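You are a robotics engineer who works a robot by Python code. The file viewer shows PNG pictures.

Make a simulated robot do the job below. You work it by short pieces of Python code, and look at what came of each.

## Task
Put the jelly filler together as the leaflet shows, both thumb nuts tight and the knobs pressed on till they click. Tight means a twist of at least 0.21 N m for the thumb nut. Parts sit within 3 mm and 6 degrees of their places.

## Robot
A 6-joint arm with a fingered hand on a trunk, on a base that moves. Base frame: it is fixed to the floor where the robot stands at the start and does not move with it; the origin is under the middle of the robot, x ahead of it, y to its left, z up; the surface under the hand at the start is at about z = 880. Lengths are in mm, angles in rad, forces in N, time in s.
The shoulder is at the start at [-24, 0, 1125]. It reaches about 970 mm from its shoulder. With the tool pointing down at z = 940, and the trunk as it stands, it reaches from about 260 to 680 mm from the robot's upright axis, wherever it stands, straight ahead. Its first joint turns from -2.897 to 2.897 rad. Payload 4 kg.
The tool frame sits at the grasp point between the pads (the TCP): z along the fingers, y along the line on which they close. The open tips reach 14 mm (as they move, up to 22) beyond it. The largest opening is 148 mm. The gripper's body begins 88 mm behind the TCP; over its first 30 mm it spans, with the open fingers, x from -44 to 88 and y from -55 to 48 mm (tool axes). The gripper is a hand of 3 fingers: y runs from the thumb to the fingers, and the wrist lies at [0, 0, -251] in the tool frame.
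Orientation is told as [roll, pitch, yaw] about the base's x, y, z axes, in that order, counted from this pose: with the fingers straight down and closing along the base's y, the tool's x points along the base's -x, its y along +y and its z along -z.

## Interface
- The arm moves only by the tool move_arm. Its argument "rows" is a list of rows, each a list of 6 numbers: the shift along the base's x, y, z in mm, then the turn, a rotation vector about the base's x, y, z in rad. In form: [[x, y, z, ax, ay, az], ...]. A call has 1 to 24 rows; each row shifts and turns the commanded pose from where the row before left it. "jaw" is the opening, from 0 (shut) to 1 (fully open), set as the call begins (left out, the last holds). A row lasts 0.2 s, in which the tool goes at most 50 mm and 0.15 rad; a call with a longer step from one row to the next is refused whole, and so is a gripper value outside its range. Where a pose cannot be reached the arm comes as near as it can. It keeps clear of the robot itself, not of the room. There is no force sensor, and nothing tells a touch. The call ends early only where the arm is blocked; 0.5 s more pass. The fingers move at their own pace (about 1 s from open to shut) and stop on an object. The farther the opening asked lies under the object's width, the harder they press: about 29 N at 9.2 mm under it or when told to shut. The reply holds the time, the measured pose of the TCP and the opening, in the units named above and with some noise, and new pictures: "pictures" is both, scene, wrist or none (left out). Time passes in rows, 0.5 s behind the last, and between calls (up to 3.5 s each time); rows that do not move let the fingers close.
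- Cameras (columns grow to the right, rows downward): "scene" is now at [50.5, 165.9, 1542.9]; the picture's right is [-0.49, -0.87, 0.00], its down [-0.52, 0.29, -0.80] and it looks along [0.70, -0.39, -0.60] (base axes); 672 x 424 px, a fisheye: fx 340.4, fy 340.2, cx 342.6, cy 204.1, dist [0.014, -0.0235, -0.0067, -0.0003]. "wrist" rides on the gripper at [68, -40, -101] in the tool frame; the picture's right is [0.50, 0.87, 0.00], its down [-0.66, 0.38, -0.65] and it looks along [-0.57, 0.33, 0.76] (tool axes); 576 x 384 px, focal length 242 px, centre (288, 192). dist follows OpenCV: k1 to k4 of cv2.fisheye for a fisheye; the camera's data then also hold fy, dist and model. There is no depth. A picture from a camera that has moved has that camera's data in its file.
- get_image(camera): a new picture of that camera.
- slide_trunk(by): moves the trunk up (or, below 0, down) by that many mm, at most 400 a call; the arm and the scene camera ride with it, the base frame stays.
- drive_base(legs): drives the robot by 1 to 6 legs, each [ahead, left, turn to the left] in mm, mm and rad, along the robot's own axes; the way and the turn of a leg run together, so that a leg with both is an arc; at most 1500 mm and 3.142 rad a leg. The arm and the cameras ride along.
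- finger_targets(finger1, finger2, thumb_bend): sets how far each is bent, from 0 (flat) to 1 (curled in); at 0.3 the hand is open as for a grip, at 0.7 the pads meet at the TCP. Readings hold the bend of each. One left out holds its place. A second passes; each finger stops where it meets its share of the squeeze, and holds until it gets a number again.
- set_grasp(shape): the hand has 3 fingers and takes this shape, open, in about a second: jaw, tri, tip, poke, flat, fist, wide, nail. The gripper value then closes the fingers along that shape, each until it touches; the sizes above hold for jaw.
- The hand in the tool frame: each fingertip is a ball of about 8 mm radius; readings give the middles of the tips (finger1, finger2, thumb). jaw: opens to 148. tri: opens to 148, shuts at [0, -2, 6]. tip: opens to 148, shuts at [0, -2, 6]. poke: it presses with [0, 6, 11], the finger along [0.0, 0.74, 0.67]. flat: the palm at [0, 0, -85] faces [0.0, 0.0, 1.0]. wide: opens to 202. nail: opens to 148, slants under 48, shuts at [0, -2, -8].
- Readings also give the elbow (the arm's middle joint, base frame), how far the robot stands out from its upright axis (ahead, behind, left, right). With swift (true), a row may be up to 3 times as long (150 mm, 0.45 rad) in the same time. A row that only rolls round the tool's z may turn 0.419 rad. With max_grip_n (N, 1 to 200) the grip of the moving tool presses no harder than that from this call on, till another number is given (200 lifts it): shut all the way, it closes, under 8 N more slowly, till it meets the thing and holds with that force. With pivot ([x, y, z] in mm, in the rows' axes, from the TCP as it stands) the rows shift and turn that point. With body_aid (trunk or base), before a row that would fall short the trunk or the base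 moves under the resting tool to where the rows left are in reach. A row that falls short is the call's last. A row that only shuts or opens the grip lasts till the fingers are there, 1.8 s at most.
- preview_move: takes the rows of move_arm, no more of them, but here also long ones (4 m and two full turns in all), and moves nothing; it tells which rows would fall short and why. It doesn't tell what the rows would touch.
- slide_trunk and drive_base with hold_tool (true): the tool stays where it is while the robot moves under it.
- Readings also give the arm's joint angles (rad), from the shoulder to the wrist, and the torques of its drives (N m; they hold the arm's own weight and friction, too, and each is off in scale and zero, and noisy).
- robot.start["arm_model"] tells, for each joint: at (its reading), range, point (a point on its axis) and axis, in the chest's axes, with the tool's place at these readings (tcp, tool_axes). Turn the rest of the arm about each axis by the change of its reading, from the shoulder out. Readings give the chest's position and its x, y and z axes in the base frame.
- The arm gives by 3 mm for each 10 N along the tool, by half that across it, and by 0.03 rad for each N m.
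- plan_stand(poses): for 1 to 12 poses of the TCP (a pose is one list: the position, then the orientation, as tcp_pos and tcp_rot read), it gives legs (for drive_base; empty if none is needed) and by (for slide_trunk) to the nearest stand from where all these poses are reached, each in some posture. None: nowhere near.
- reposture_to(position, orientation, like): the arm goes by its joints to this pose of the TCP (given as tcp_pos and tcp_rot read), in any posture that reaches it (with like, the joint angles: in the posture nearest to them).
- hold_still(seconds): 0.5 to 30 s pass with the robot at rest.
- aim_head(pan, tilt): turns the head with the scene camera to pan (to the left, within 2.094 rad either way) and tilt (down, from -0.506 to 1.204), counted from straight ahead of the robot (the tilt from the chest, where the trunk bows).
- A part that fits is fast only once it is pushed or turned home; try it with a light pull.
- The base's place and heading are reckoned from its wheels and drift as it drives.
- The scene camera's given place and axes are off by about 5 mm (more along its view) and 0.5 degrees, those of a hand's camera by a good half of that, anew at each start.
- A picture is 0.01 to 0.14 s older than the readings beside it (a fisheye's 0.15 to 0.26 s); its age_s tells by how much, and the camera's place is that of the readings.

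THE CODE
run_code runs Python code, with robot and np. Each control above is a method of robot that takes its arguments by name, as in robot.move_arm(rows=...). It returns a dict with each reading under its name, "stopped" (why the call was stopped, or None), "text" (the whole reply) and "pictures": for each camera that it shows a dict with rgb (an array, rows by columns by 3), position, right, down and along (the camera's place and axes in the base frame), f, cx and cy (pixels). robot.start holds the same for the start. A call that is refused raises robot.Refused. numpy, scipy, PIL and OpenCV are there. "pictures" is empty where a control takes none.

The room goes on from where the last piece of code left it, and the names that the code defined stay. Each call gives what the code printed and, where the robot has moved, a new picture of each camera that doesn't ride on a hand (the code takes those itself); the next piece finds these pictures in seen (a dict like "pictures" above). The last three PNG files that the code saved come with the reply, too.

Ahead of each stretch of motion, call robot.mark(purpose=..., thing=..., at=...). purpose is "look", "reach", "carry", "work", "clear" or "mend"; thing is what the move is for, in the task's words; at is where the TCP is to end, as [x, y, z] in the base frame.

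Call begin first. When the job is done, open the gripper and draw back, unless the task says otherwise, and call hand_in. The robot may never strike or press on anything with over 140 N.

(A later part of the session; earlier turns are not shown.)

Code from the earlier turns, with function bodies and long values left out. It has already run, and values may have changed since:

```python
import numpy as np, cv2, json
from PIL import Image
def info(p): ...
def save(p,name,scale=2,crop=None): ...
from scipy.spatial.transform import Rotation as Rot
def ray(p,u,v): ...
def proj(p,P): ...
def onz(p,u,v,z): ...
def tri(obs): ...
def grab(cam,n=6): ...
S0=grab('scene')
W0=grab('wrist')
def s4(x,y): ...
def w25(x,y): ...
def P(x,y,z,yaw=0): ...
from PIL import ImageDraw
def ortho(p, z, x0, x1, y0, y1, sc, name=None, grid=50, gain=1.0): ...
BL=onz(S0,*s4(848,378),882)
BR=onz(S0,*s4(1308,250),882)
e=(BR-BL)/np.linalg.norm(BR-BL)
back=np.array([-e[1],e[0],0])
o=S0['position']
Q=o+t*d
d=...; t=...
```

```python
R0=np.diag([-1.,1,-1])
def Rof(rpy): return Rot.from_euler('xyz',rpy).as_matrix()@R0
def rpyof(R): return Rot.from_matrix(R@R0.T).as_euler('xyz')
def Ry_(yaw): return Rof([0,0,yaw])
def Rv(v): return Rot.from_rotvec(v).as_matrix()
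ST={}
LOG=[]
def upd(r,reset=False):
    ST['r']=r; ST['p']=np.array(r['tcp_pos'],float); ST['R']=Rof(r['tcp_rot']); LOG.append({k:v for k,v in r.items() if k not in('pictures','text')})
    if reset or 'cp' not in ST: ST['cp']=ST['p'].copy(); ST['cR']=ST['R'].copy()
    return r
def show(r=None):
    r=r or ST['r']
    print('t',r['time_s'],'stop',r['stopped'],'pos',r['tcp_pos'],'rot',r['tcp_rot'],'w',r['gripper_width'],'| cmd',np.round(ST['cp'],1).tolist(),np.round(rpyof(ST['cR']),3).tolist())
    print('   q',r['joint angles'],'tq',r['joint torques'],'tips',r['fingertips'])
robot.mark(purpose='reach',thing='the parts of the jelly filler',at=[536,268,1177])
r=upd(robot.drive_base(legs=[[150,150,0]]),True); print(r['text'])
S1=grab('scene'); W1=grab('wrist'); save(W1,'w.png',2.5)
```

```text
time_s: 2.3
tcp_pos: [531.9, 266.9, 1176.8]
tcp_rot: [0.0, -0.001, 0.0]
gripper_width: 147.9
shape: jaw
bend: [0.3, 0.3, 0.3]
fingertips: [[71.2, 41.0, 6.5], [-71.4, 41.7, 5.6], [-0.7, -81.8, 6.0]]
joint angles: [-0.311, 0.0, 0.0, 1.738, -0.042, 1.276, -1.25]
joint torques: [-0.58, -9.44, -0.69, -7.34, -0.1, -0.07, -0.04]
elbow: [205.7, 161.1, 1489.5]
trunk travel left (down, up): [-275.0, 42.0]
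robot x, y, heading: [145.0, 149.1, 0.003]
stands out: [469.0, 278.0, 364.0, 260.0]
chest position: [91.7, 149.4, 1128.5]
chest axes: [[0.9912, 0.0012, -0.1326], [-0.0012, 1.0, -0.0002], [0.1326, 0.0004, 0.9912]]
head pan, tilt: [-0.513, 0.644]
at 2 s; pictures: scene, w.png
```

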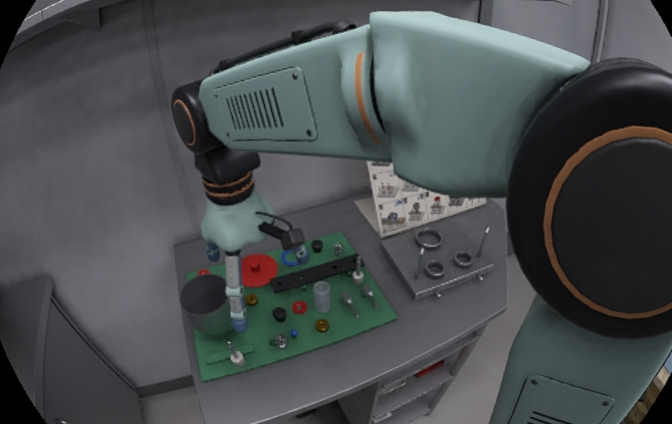

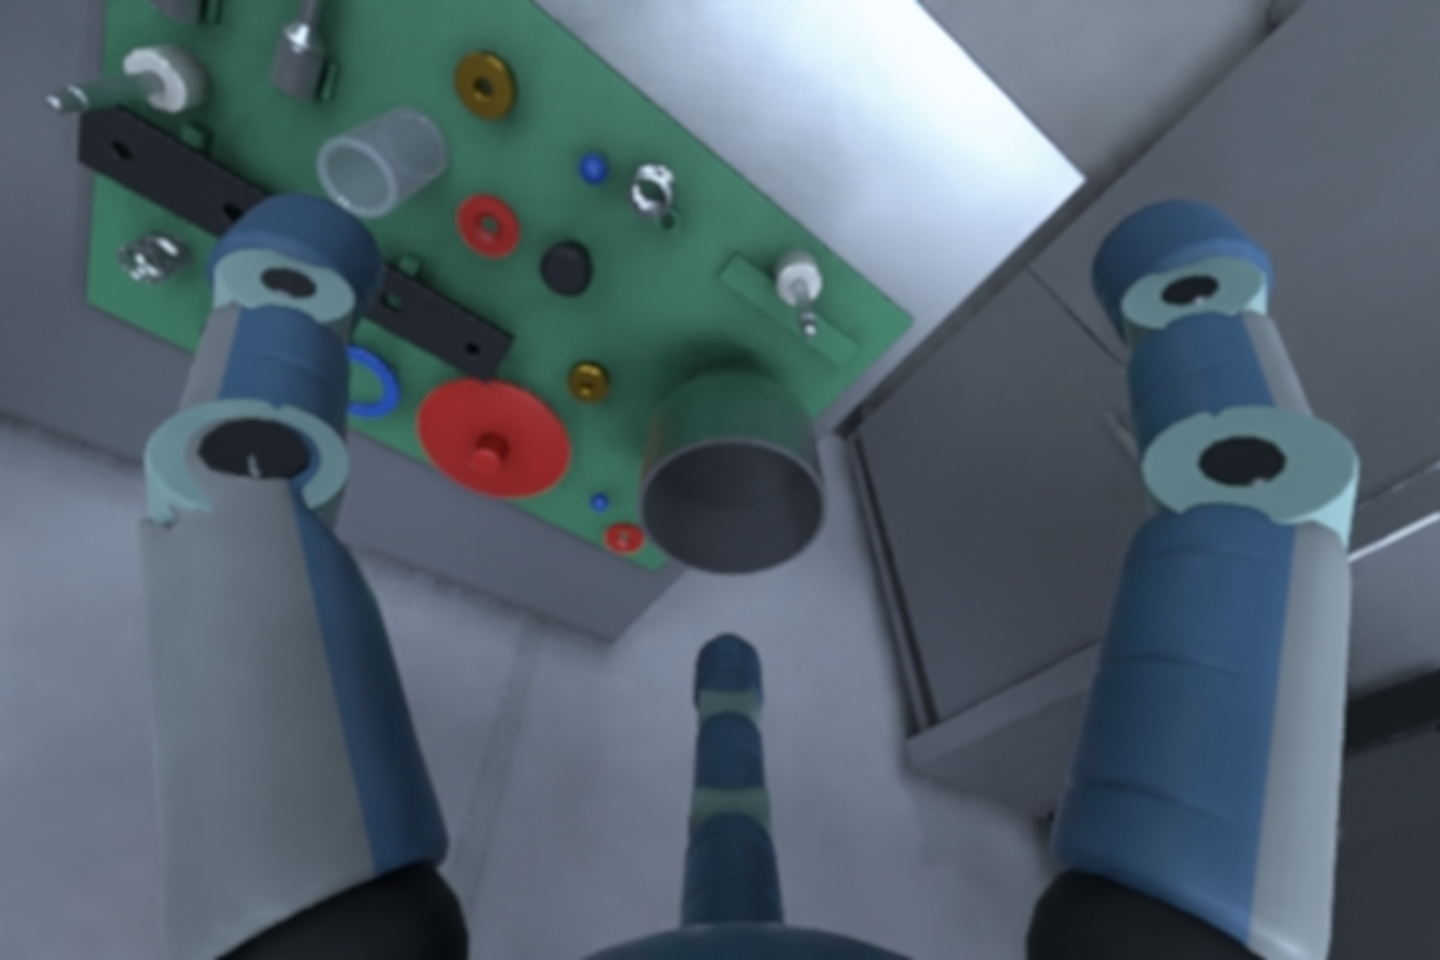

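```python
save(S1,'s.png',5,(170,190,510,390))
ortho(W1,884,490,930,-80,480,2.6,'o2.png',gain=1.3)
from scipy.spatial.transform import Slerp
def path_rows(wps,step=40.,rstep=0.13,smooth=True,p0=None,R0_=None):
    """wps: list of (pos,R). rows along a polyline with rounded corners, orientation by slerp"""
    p=ST['cp'].copy() if p0 is None else p0; R=ST['cR'].copy() if R0_ is None else R0_
    Ps=[p];Rs=[R]
    for w in wps:
        q=np.array(w[0],float); Rn=Rs[-1] if w[1] is None else w[1]
        st=w[2] if len(w)>2 else step
        rv=Rot.from_matrix(Rn@Rs[-1].T).as_rotvec(); pa=Ps[-1].copy(); Ra=Rs[-1].copy()
        n=max(1,int(np.ceil(max(np.linalg.norm(q-pa)/st,np.linalg.norm(rv)/rstep)-1e-6)))
        for i in range(1,n+1):
            Ps.append(pa+(q-pa)*i/n); Rs.append(Rv(rv*i/n)@Ra)
    Ps=np.array(Ps)
    if smooth and len(Ps)>3:
        Q=Ps.copy(); 
        for i in range(1,len(Ps)-1):
            a=Ps[i]-Ps[i-1]; b=Ps[i+1]-Ps[i]; m=min(np.linalg.norm(a),np.linalg.norm(b))
            if m>15: Q[i]=Ps[i]+0.2*m*(b/np.linalg.norm(b)-a/np.linalg.norm(a))
        Ps=Q
    rows=[list(map(float,np.r_[Ps[i+1]-Ps[i],Rot.from_matrix(Rs[i+1]@Rs[i].T).as_rotvec()])) for i in range(len(Ps)-1)]
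    return rows
def run_rows(rows,**kw):
    for i in range(0,len(rows),24):
        ch=rows[i:i+24]
        r=robot.move_arm(rows=ch,pictures='none',**kw)
        for w in ch:
            ST['cp']=ST['cp']+np.array(w[:3]); ST['cR']=Rv(w[3:])@ST['cR']
        upd(r)
        if r['stopped']:
            print('STOPPED',r['text']); upd(r,True); break
    return r
def go(wps,step=40.,rstep=0.13,smooth=True,quiet=False,**kw):
    r=run_rows(path_rows(wps,step,rstep,smooth),**kw)
    if not quiet: show(r)
    return r
def prev(wps,**kw):
    rows=path_rows(wps,**kw); 
    print(len(rows),robot.preview_move(rows=rows[:24])['text'])
CAMT=np.array([68.,-40,-101])
az=np.radians(-5.6); left=np.array([-np.sin(az),np.cos(az),0])
RL=Rv(-left*np.radians(39))@Ry_(az-np.radians(30))
C=np.array([631,-334,1078.]); PL=C-RL@CAMT; print(PL,RL[:,2]*100,RL@np.array([-57,33,76]))
Rmid=Rv(Rot.from_matrix(RL@ST['cR'].T).as_rotvec()*0.8)@ST['cR']
wl=[([690,-250,1135],Rmid),(PL,RL)]
prev(wl)
```

```text
[ 755.3 -345.5 1049.2] [ 62.6  -6.1 -77.7] [ 98.5  -9.6 -17.6]
18 every row is in reach
fingertips at the last pose, as now bent (base frame): [[734.0, -272.0, 1019.0], [822.0, -351.0, 1096.0], [720.0, -413.0, 1019.0]]
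at 2 s; pictures: scene, s.png, o2.png
```

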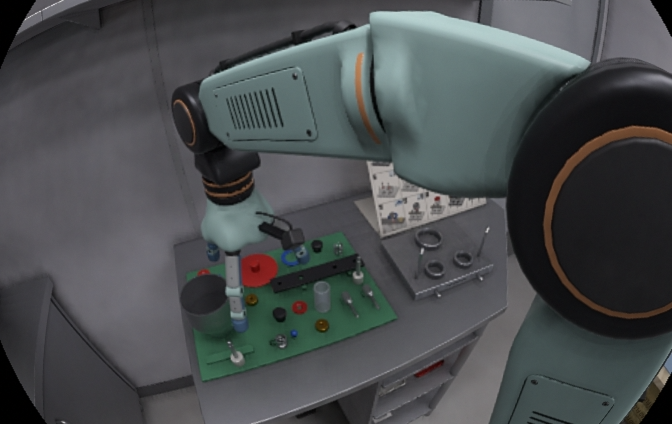

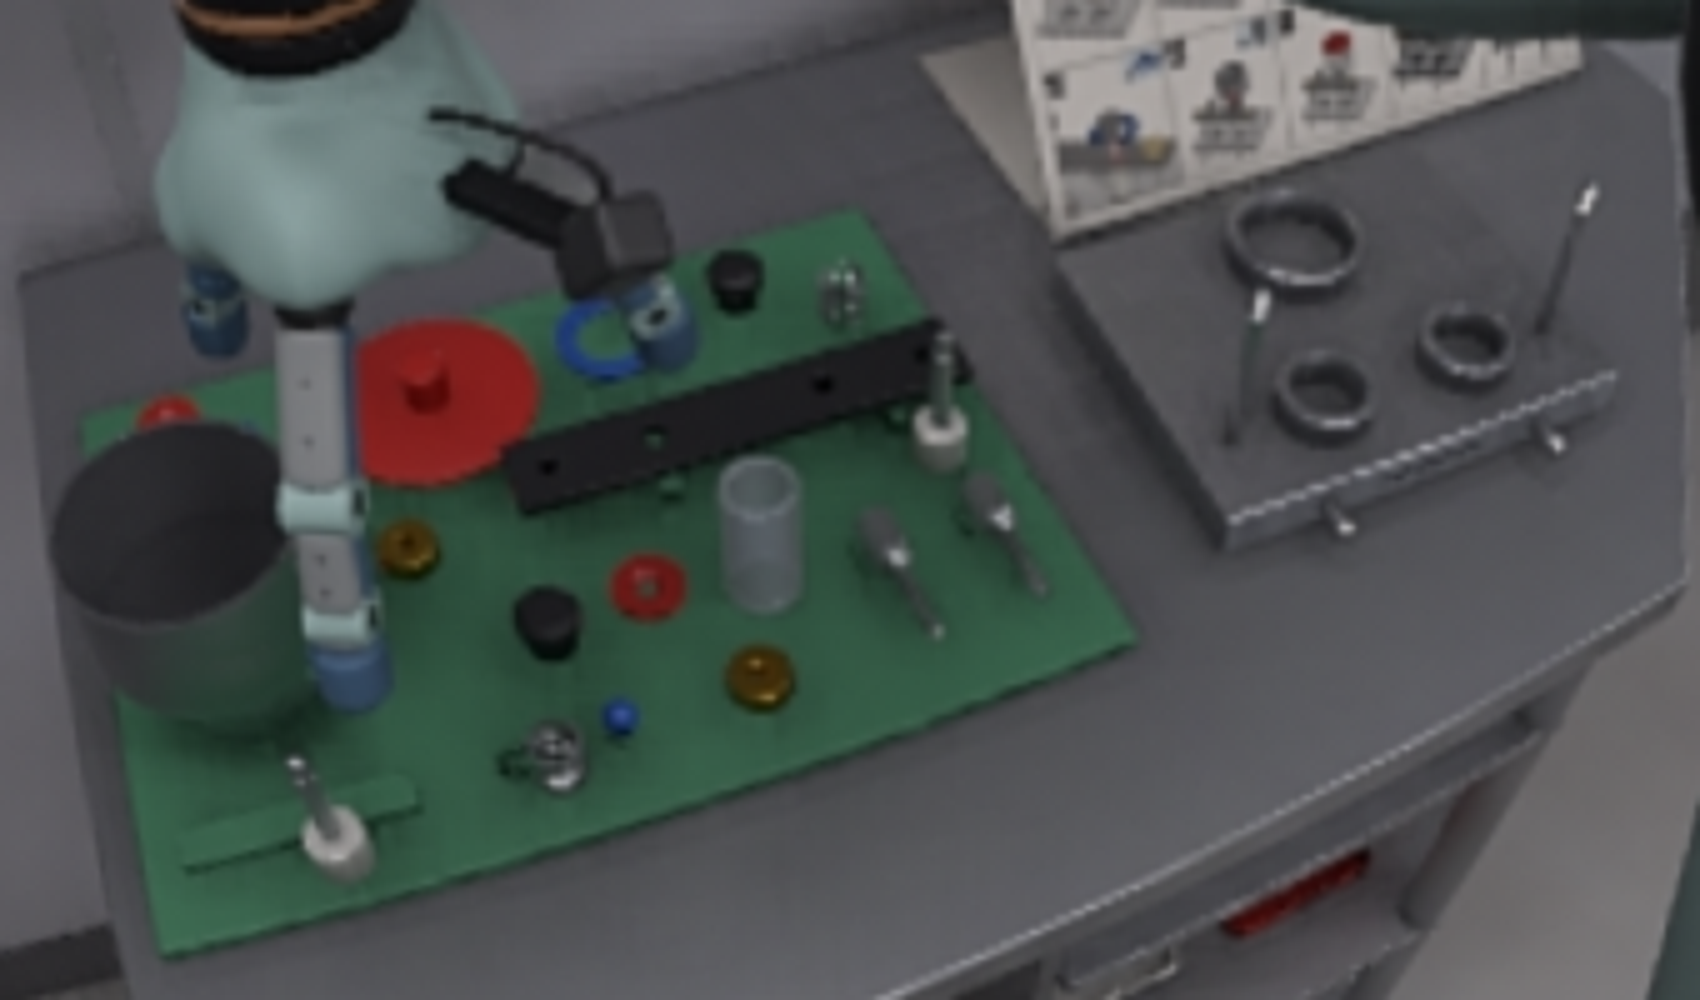

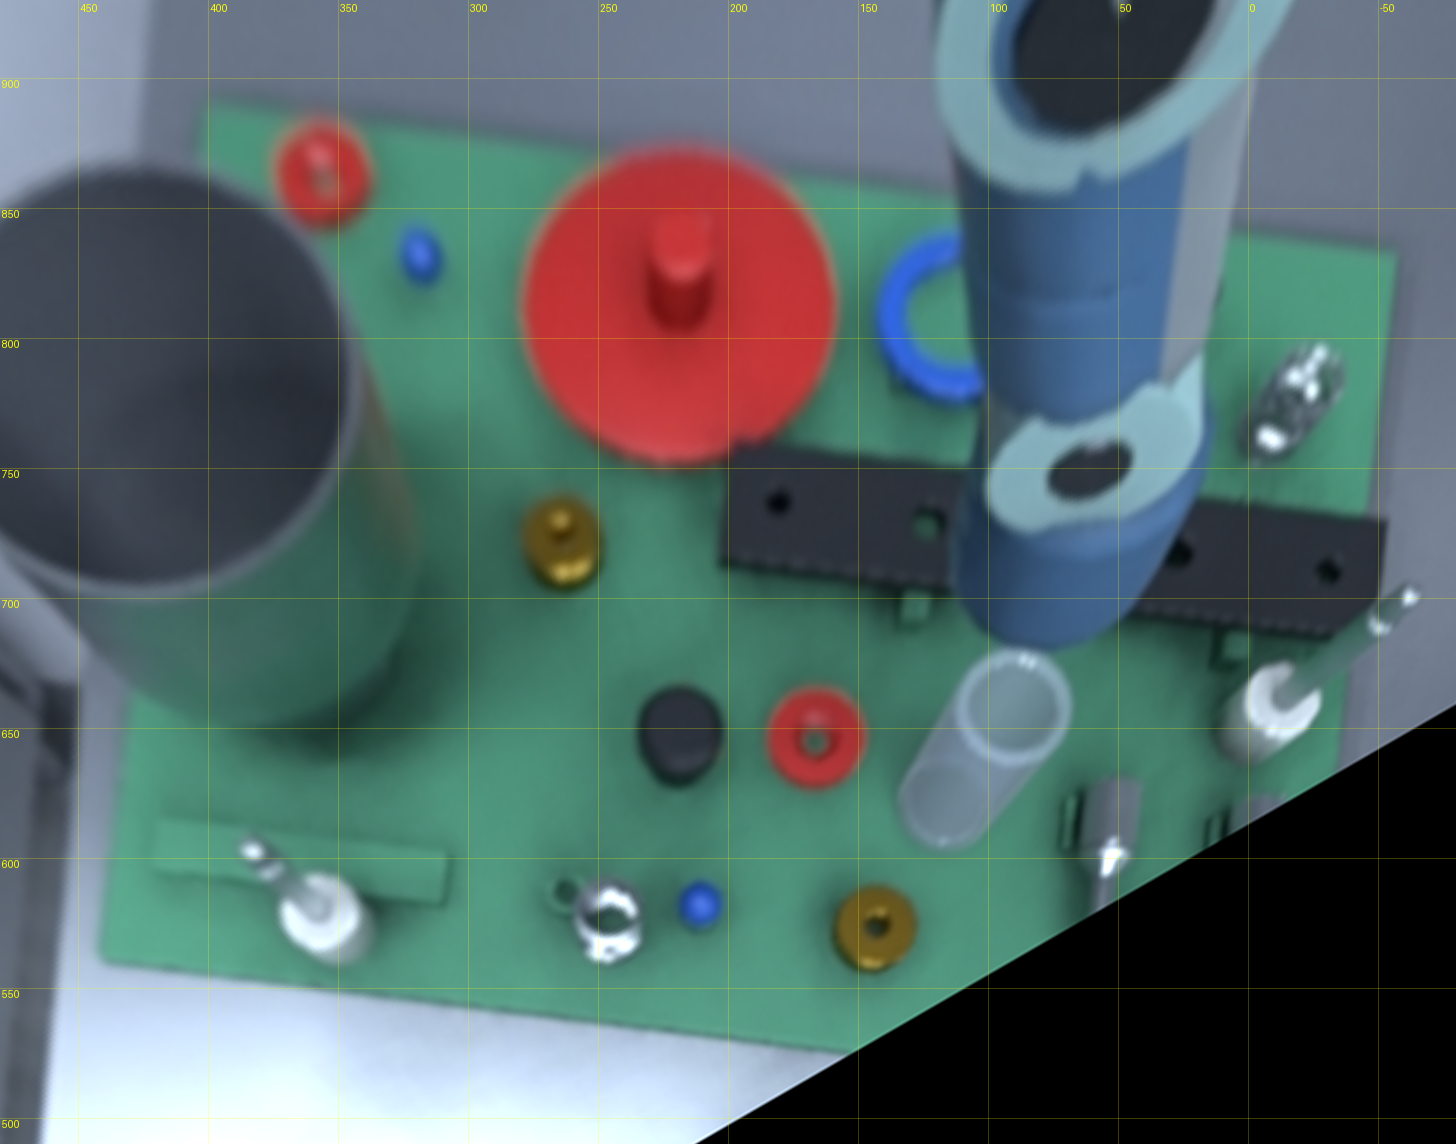

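```python
robot.mark(purpose='look',thing='the leaflet',at=PL.tolist())
go(wl,jaw=0.05)
W2=grab('wrist',10); S2=grab('scene')
im=Image.fromarray(np.clip(W2['rgb'],0,255).astype(np.uint8)).rotate(180).resize((1728,1152),Image.BICUBIC); im.save('w.png')
```

```text
t 6.4 stop None pos [754.7, -345.9, 1048.1] rot [0.379, -0.572, -0.73] w 7.7 | cmd [755.3, -345.5, 1049.2] [0.385, -0.576, -0.737]
   q [0.81, 0.894, 0.0, 0.857, 0.688, 0.859, -2.077] tq [2.21, -24.16, -0.03, -8.1, 0.4, -0.43, -0.1] tips [[9.8, 5.0, 5.8], [-10.5, 5.6, 5.8], [-0.9, -12.3, 5.5]]
at 6 s; pictures: scene, w.png
```

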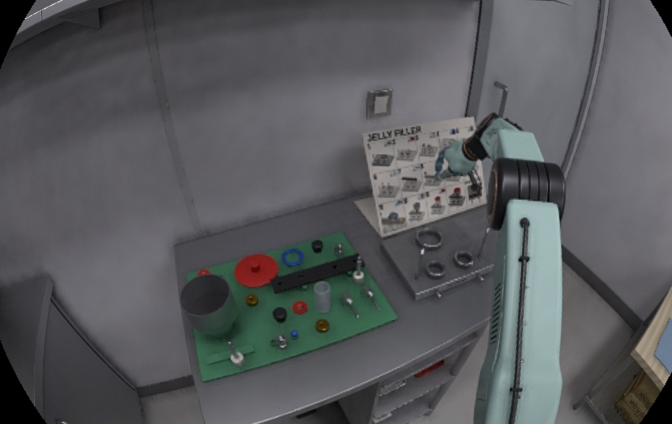

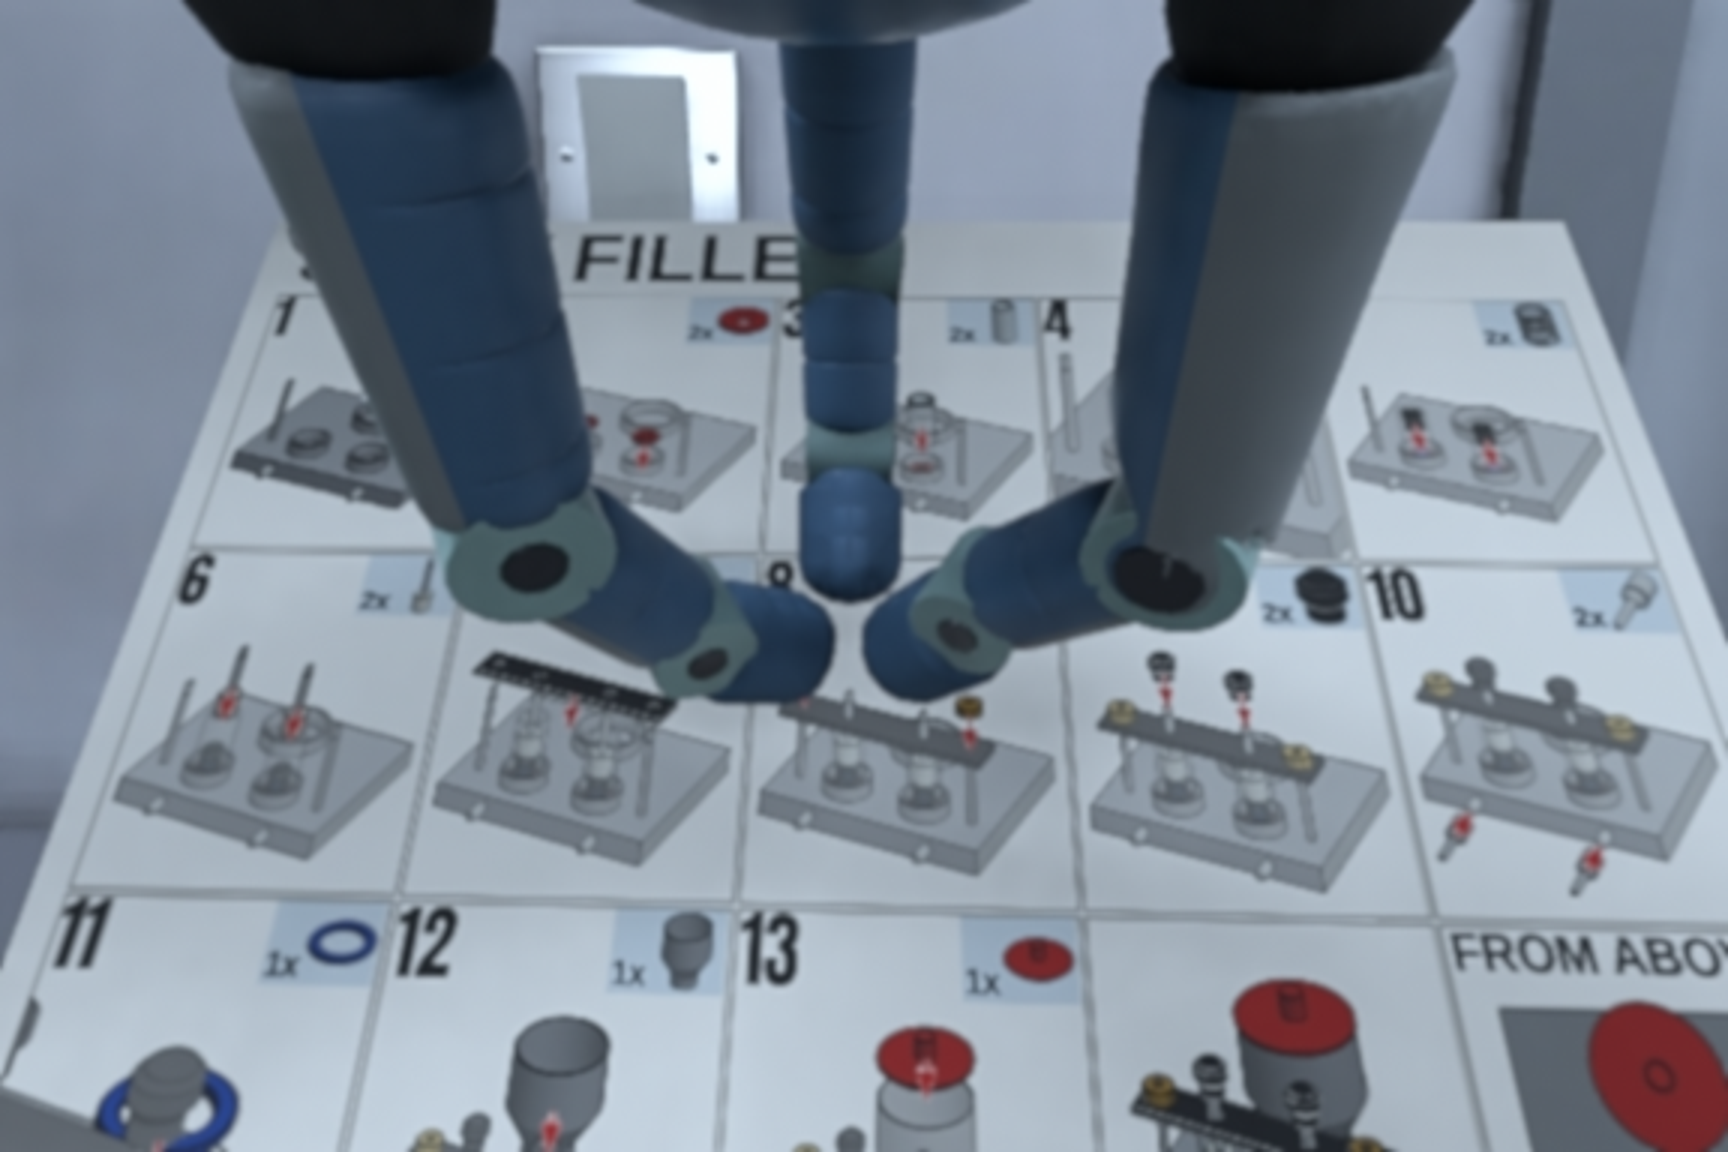

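```python
def planeview(p,O,ex,ey,a0,a1,b0,b1,sc,name=None,gain=1.0):
    A,B=np.meshgrid(a0+(np.arange(int((a1-a0)*sc))+.5)/sc,b1-(np.arange(int((b1-b0)*sc))+.5)/sc)
    Pp=O+A[...,None]*ex+B[...,None]*ey
    uv=proj(p,Pp).astype(np.float32); bad=((Pp-p['position'])@p['along'])<1; uv[bad]=-10
    im=cv2.remap(np.asarray(p['rgb'],np.float32),uv[...,0],uv[...,1],cv2.INTER_CUBIC)
    im=Image.fromarray(np.clip(im*gain,0,255).astype(np.uint8))
    if name: im.save(name)
    return im
def sharpen(p,amt=1.2,s=1.2):
    q=dict(p); a=np.asarray(p['rgb'],np.float32); q['rgb']=np.clip(a+amt*(a-cv2.GaussianBlur(a,(0,0),s)),0,255); return q
upv=np.cos(np.radians(62))*back+np.sin(np.radians(62))*np.array([0,0,1.])
planeview(sharpen(W2),BL+[-8,-6,0],e,upv,-20,450,-10,370,3.6,'l1.png',1.15)
save(sharpen(S2,.8),'s.png',9,(350,105,500,245))
save(sharpen(S2,.8),'s2.png',7,(170,225,400,390))
```

```text
at 6 s; pictures: l1.png, s.png, s2.png
```

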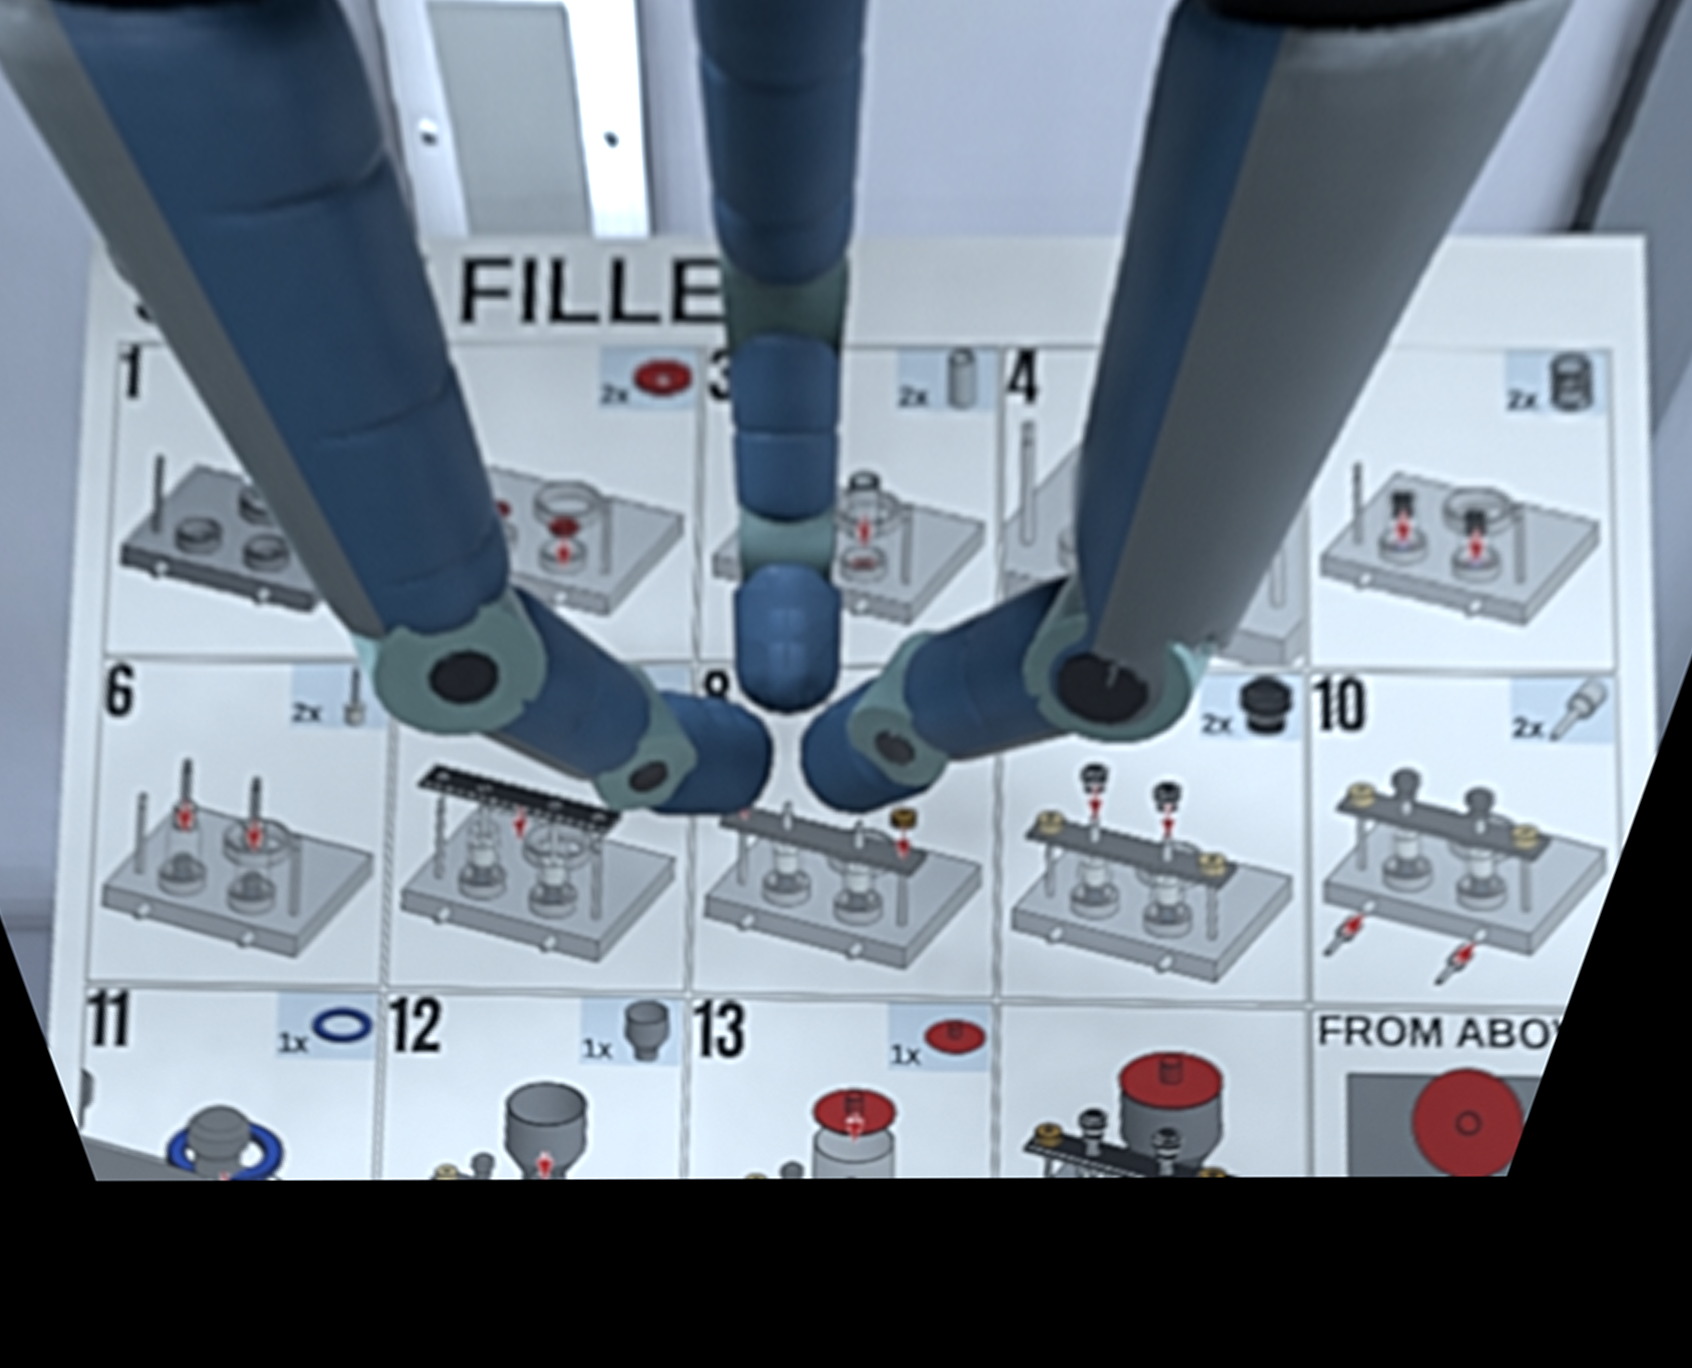

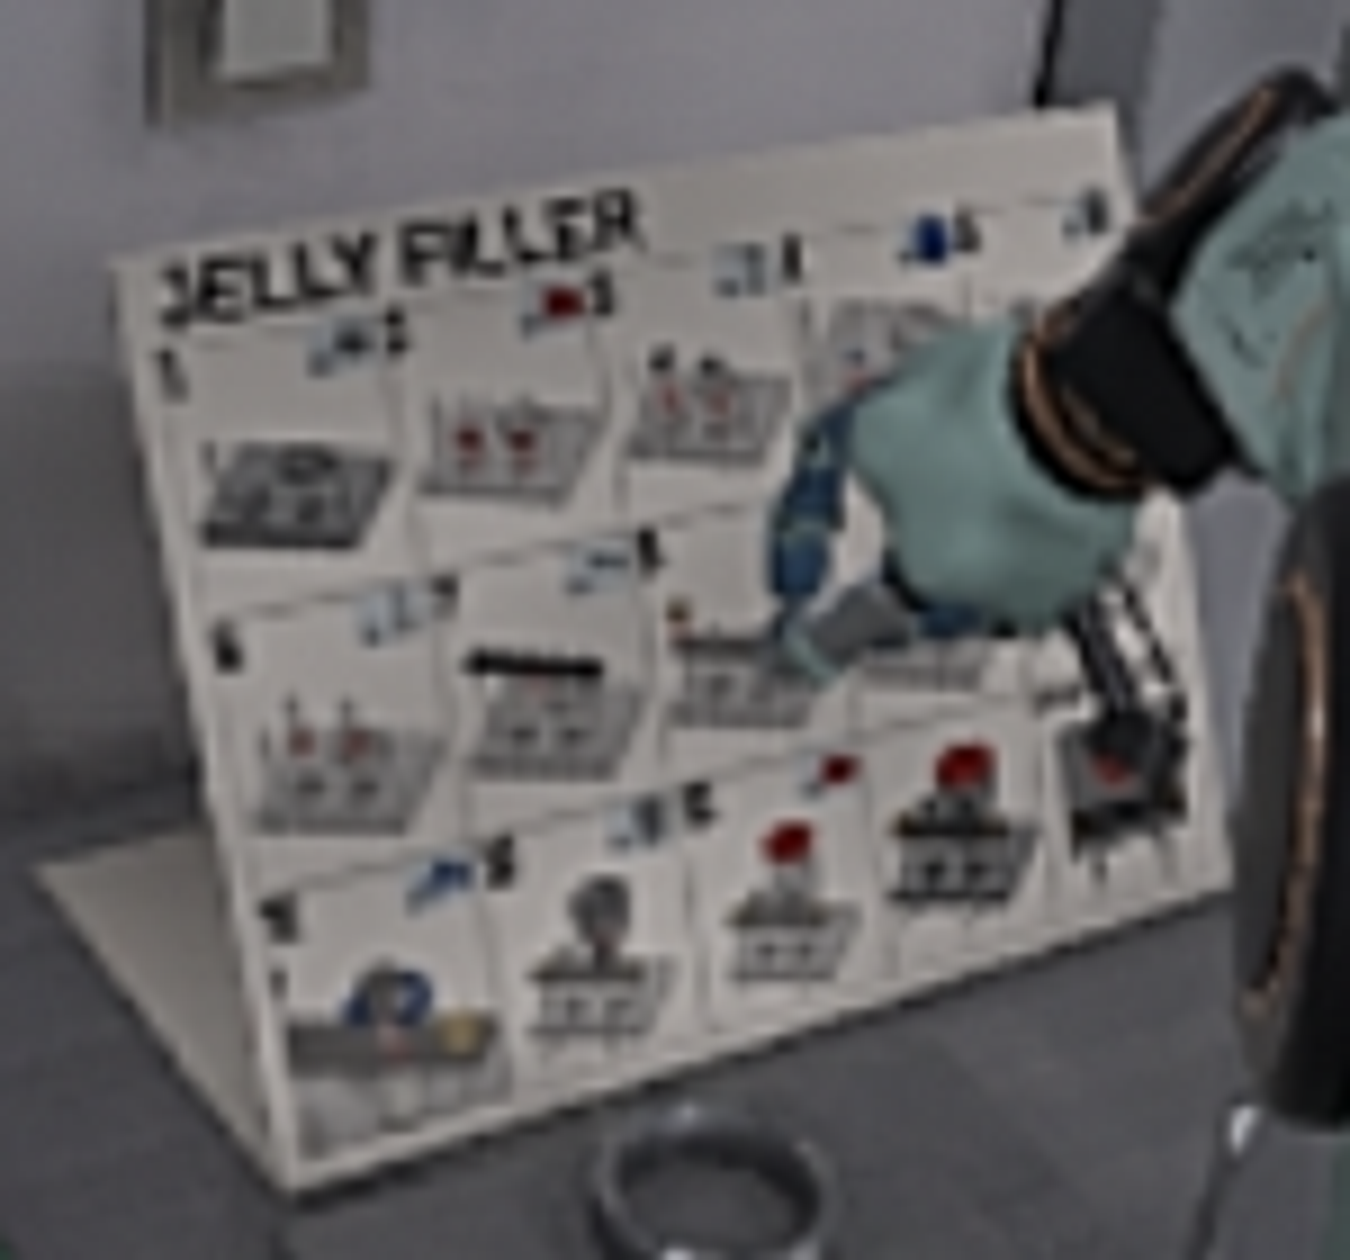

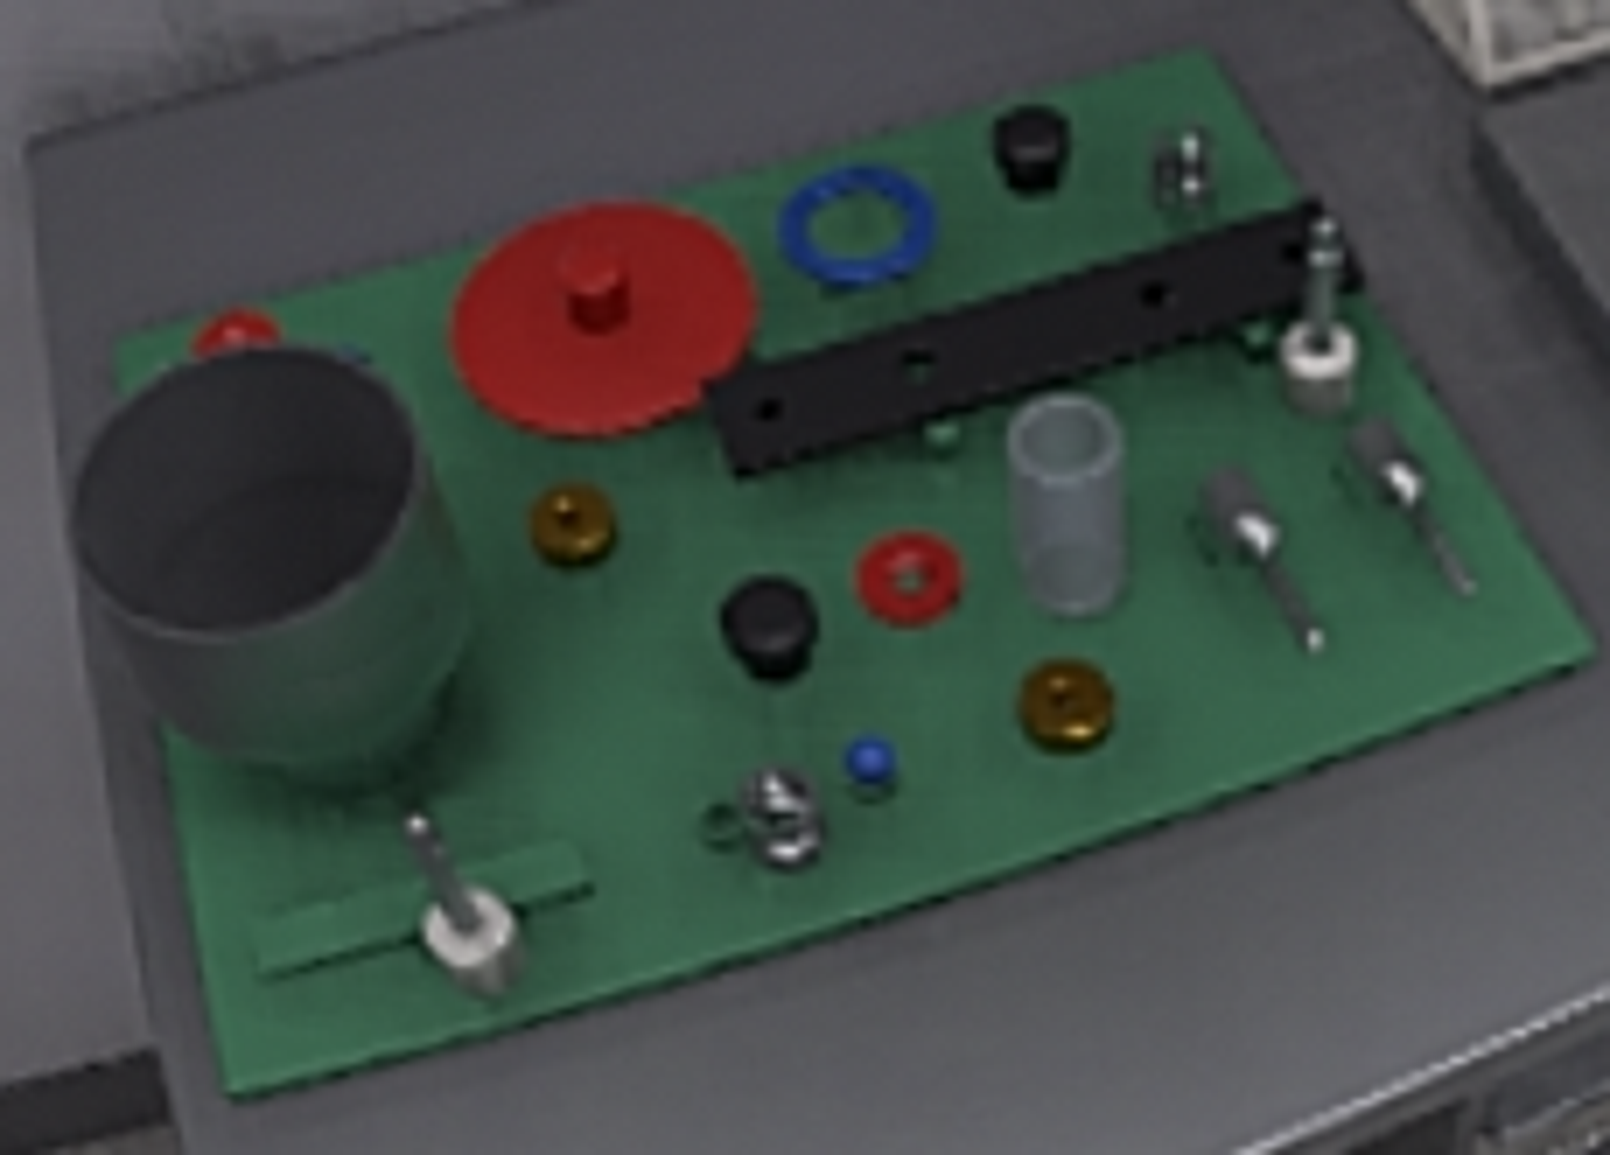

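```python
def prevpose(p,R):
    rv=Rot.from_matrix(R@ST['cR'].T).as_rotvec()
    mid=np.array([600,100,1100.])
    rows=[list(np.r_[mid-ST['cp'],rv]),list(np.r_[np.array(p)-mid,0,0,0])]
    return robot.preview_move(rows=[[float(x) for x in r] for r in rows])['text'].split('\nfingertips')[0]
print(ST['r']['chest position'],ST['r']['chest axes'])
for x in (800,815,825,835,845,860,880,900): print(x,prevpose([x,150,890],Ry_(-1.0)))
for x in (780,800,820,840): print(x,prevpose([x,150,1090],Ry_(-1.0)))
```

```text
[91.4, 149.4, 1128.5] [[0.9912, 0.0013, -0.1321], [-0.0013, 1.0, 0.0], [0.1321, 0.0002, 0.9912]]
800 every row is in reach
815 every row is in reach
825 every row is in reach
835 every row is in reach
845 every row is in reach
860 would fall short: row 2 (row 2: the arm is stretched; short by 21.0 mm and 0.0 rad; no clear posture reaches the last pose from here; it does with the base 100.0 mm ahead and 0.0 to the left; it does with the tool turned by [0.279, -0.436, 0.0] rad about the base axes; with body_aid the robot looks for a place from which the rows are in reach)
880 would fall short: row 2 (row 2: the arm is stretched; short by 45.0 mm and 0.0 rad; no clear posture reaches the last pose from here; it does with the base 100.0 mm ahead and 0.0 to the left; it does with the tool turned by [0.279, -0.436, 0.0] rad about the base axes; with body_aid the robot looks for a place from which the rows are in reach)
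900 would fall short: row 2 (row 2: the arm is stretched; short by 71.0 mm and 0.0 rad; no clear posture reaches the last pose from here; it does with the base 200.0 mm ahead and 0.0 to the left; it does with the tool turned by [-0.105, -0.506, 0.0] rad about the base axes; with body_aid the robot looks for a place from which the rows are in reach)
780 every row is in reach
800 every row is in reach
820 would fall short: row 2 (row 2: the arm is stretched; short by 9.0 mm and 0.0 rad; no clear posture reaches the last pose from here; it does with the base 100.0 mm ahead and 0.0 to the left; it does with the tool turned by [-0.052, -0.262, 0.0] rad about the base axes; with body_aid the robot looks for a place from which the rows are in reach)
840 would fall short: row 2 (row 2: the arm is stretched; short by 29.0 mm and 0.0 rad; no clear posture reaches the last pose from here; it does with the base 100.0 mm ahead and 0.0 to the left; it does with the tool turned by [0.279, -0.436, 0.0] rad about the base axes; with body_aid the robot looks for a place from which the rows are in reach)
at 6 s; pictures: scene
```

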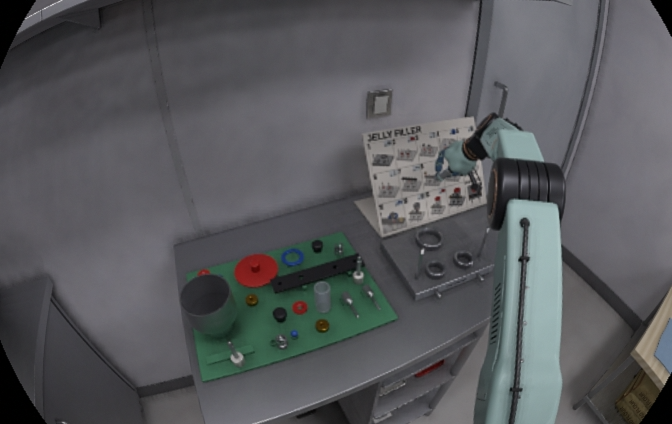

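```python
RL2=Rv(-left*np.radians(22))@Ry_(az-np.radians(30))
P2=np.array([598,-335,1118.])-RL2@CAMT
robot.mark(purpose='look',thing='the leaflet',at=P2.tolist())
go([(P2,RL2)],step=30,jaw=1.0)
W3=grab('wrist',10)
im=Image.fromarray(np.clip(sharpen(W3)['rgb'],0,255).astype(np.uint8)).rotate(180).resize((1728,1152),Image.BICUBIC); im.save('w.png')
planeview(sharpen(W3),BL+[-8,-6,0],e,upv,40,400,-10,310,4.6,'l1.png',1.15)
```

```text
t 7.4 stop None pos [708.9, -344.0, 1054.7] rot [0.195, -0.332, -0.652] w 137.9 | cmd [708.5, -345.2, 1053.9] [0.199, -0.33, -0.655]
   q [0.803, 0.956, 0.0, 0.607, 0.358, 1.201, -1.817] tq [1.74, -23.87, -0.34, -7.65, 0.09, -0.36, -0.02] tips [[69.9, 40.1, 6.2], [-70.0, 41.2, 5.4], [-0.4, -80.8, 6.2]]
at 7 s; pictures: scene, w.png, l1.png
```

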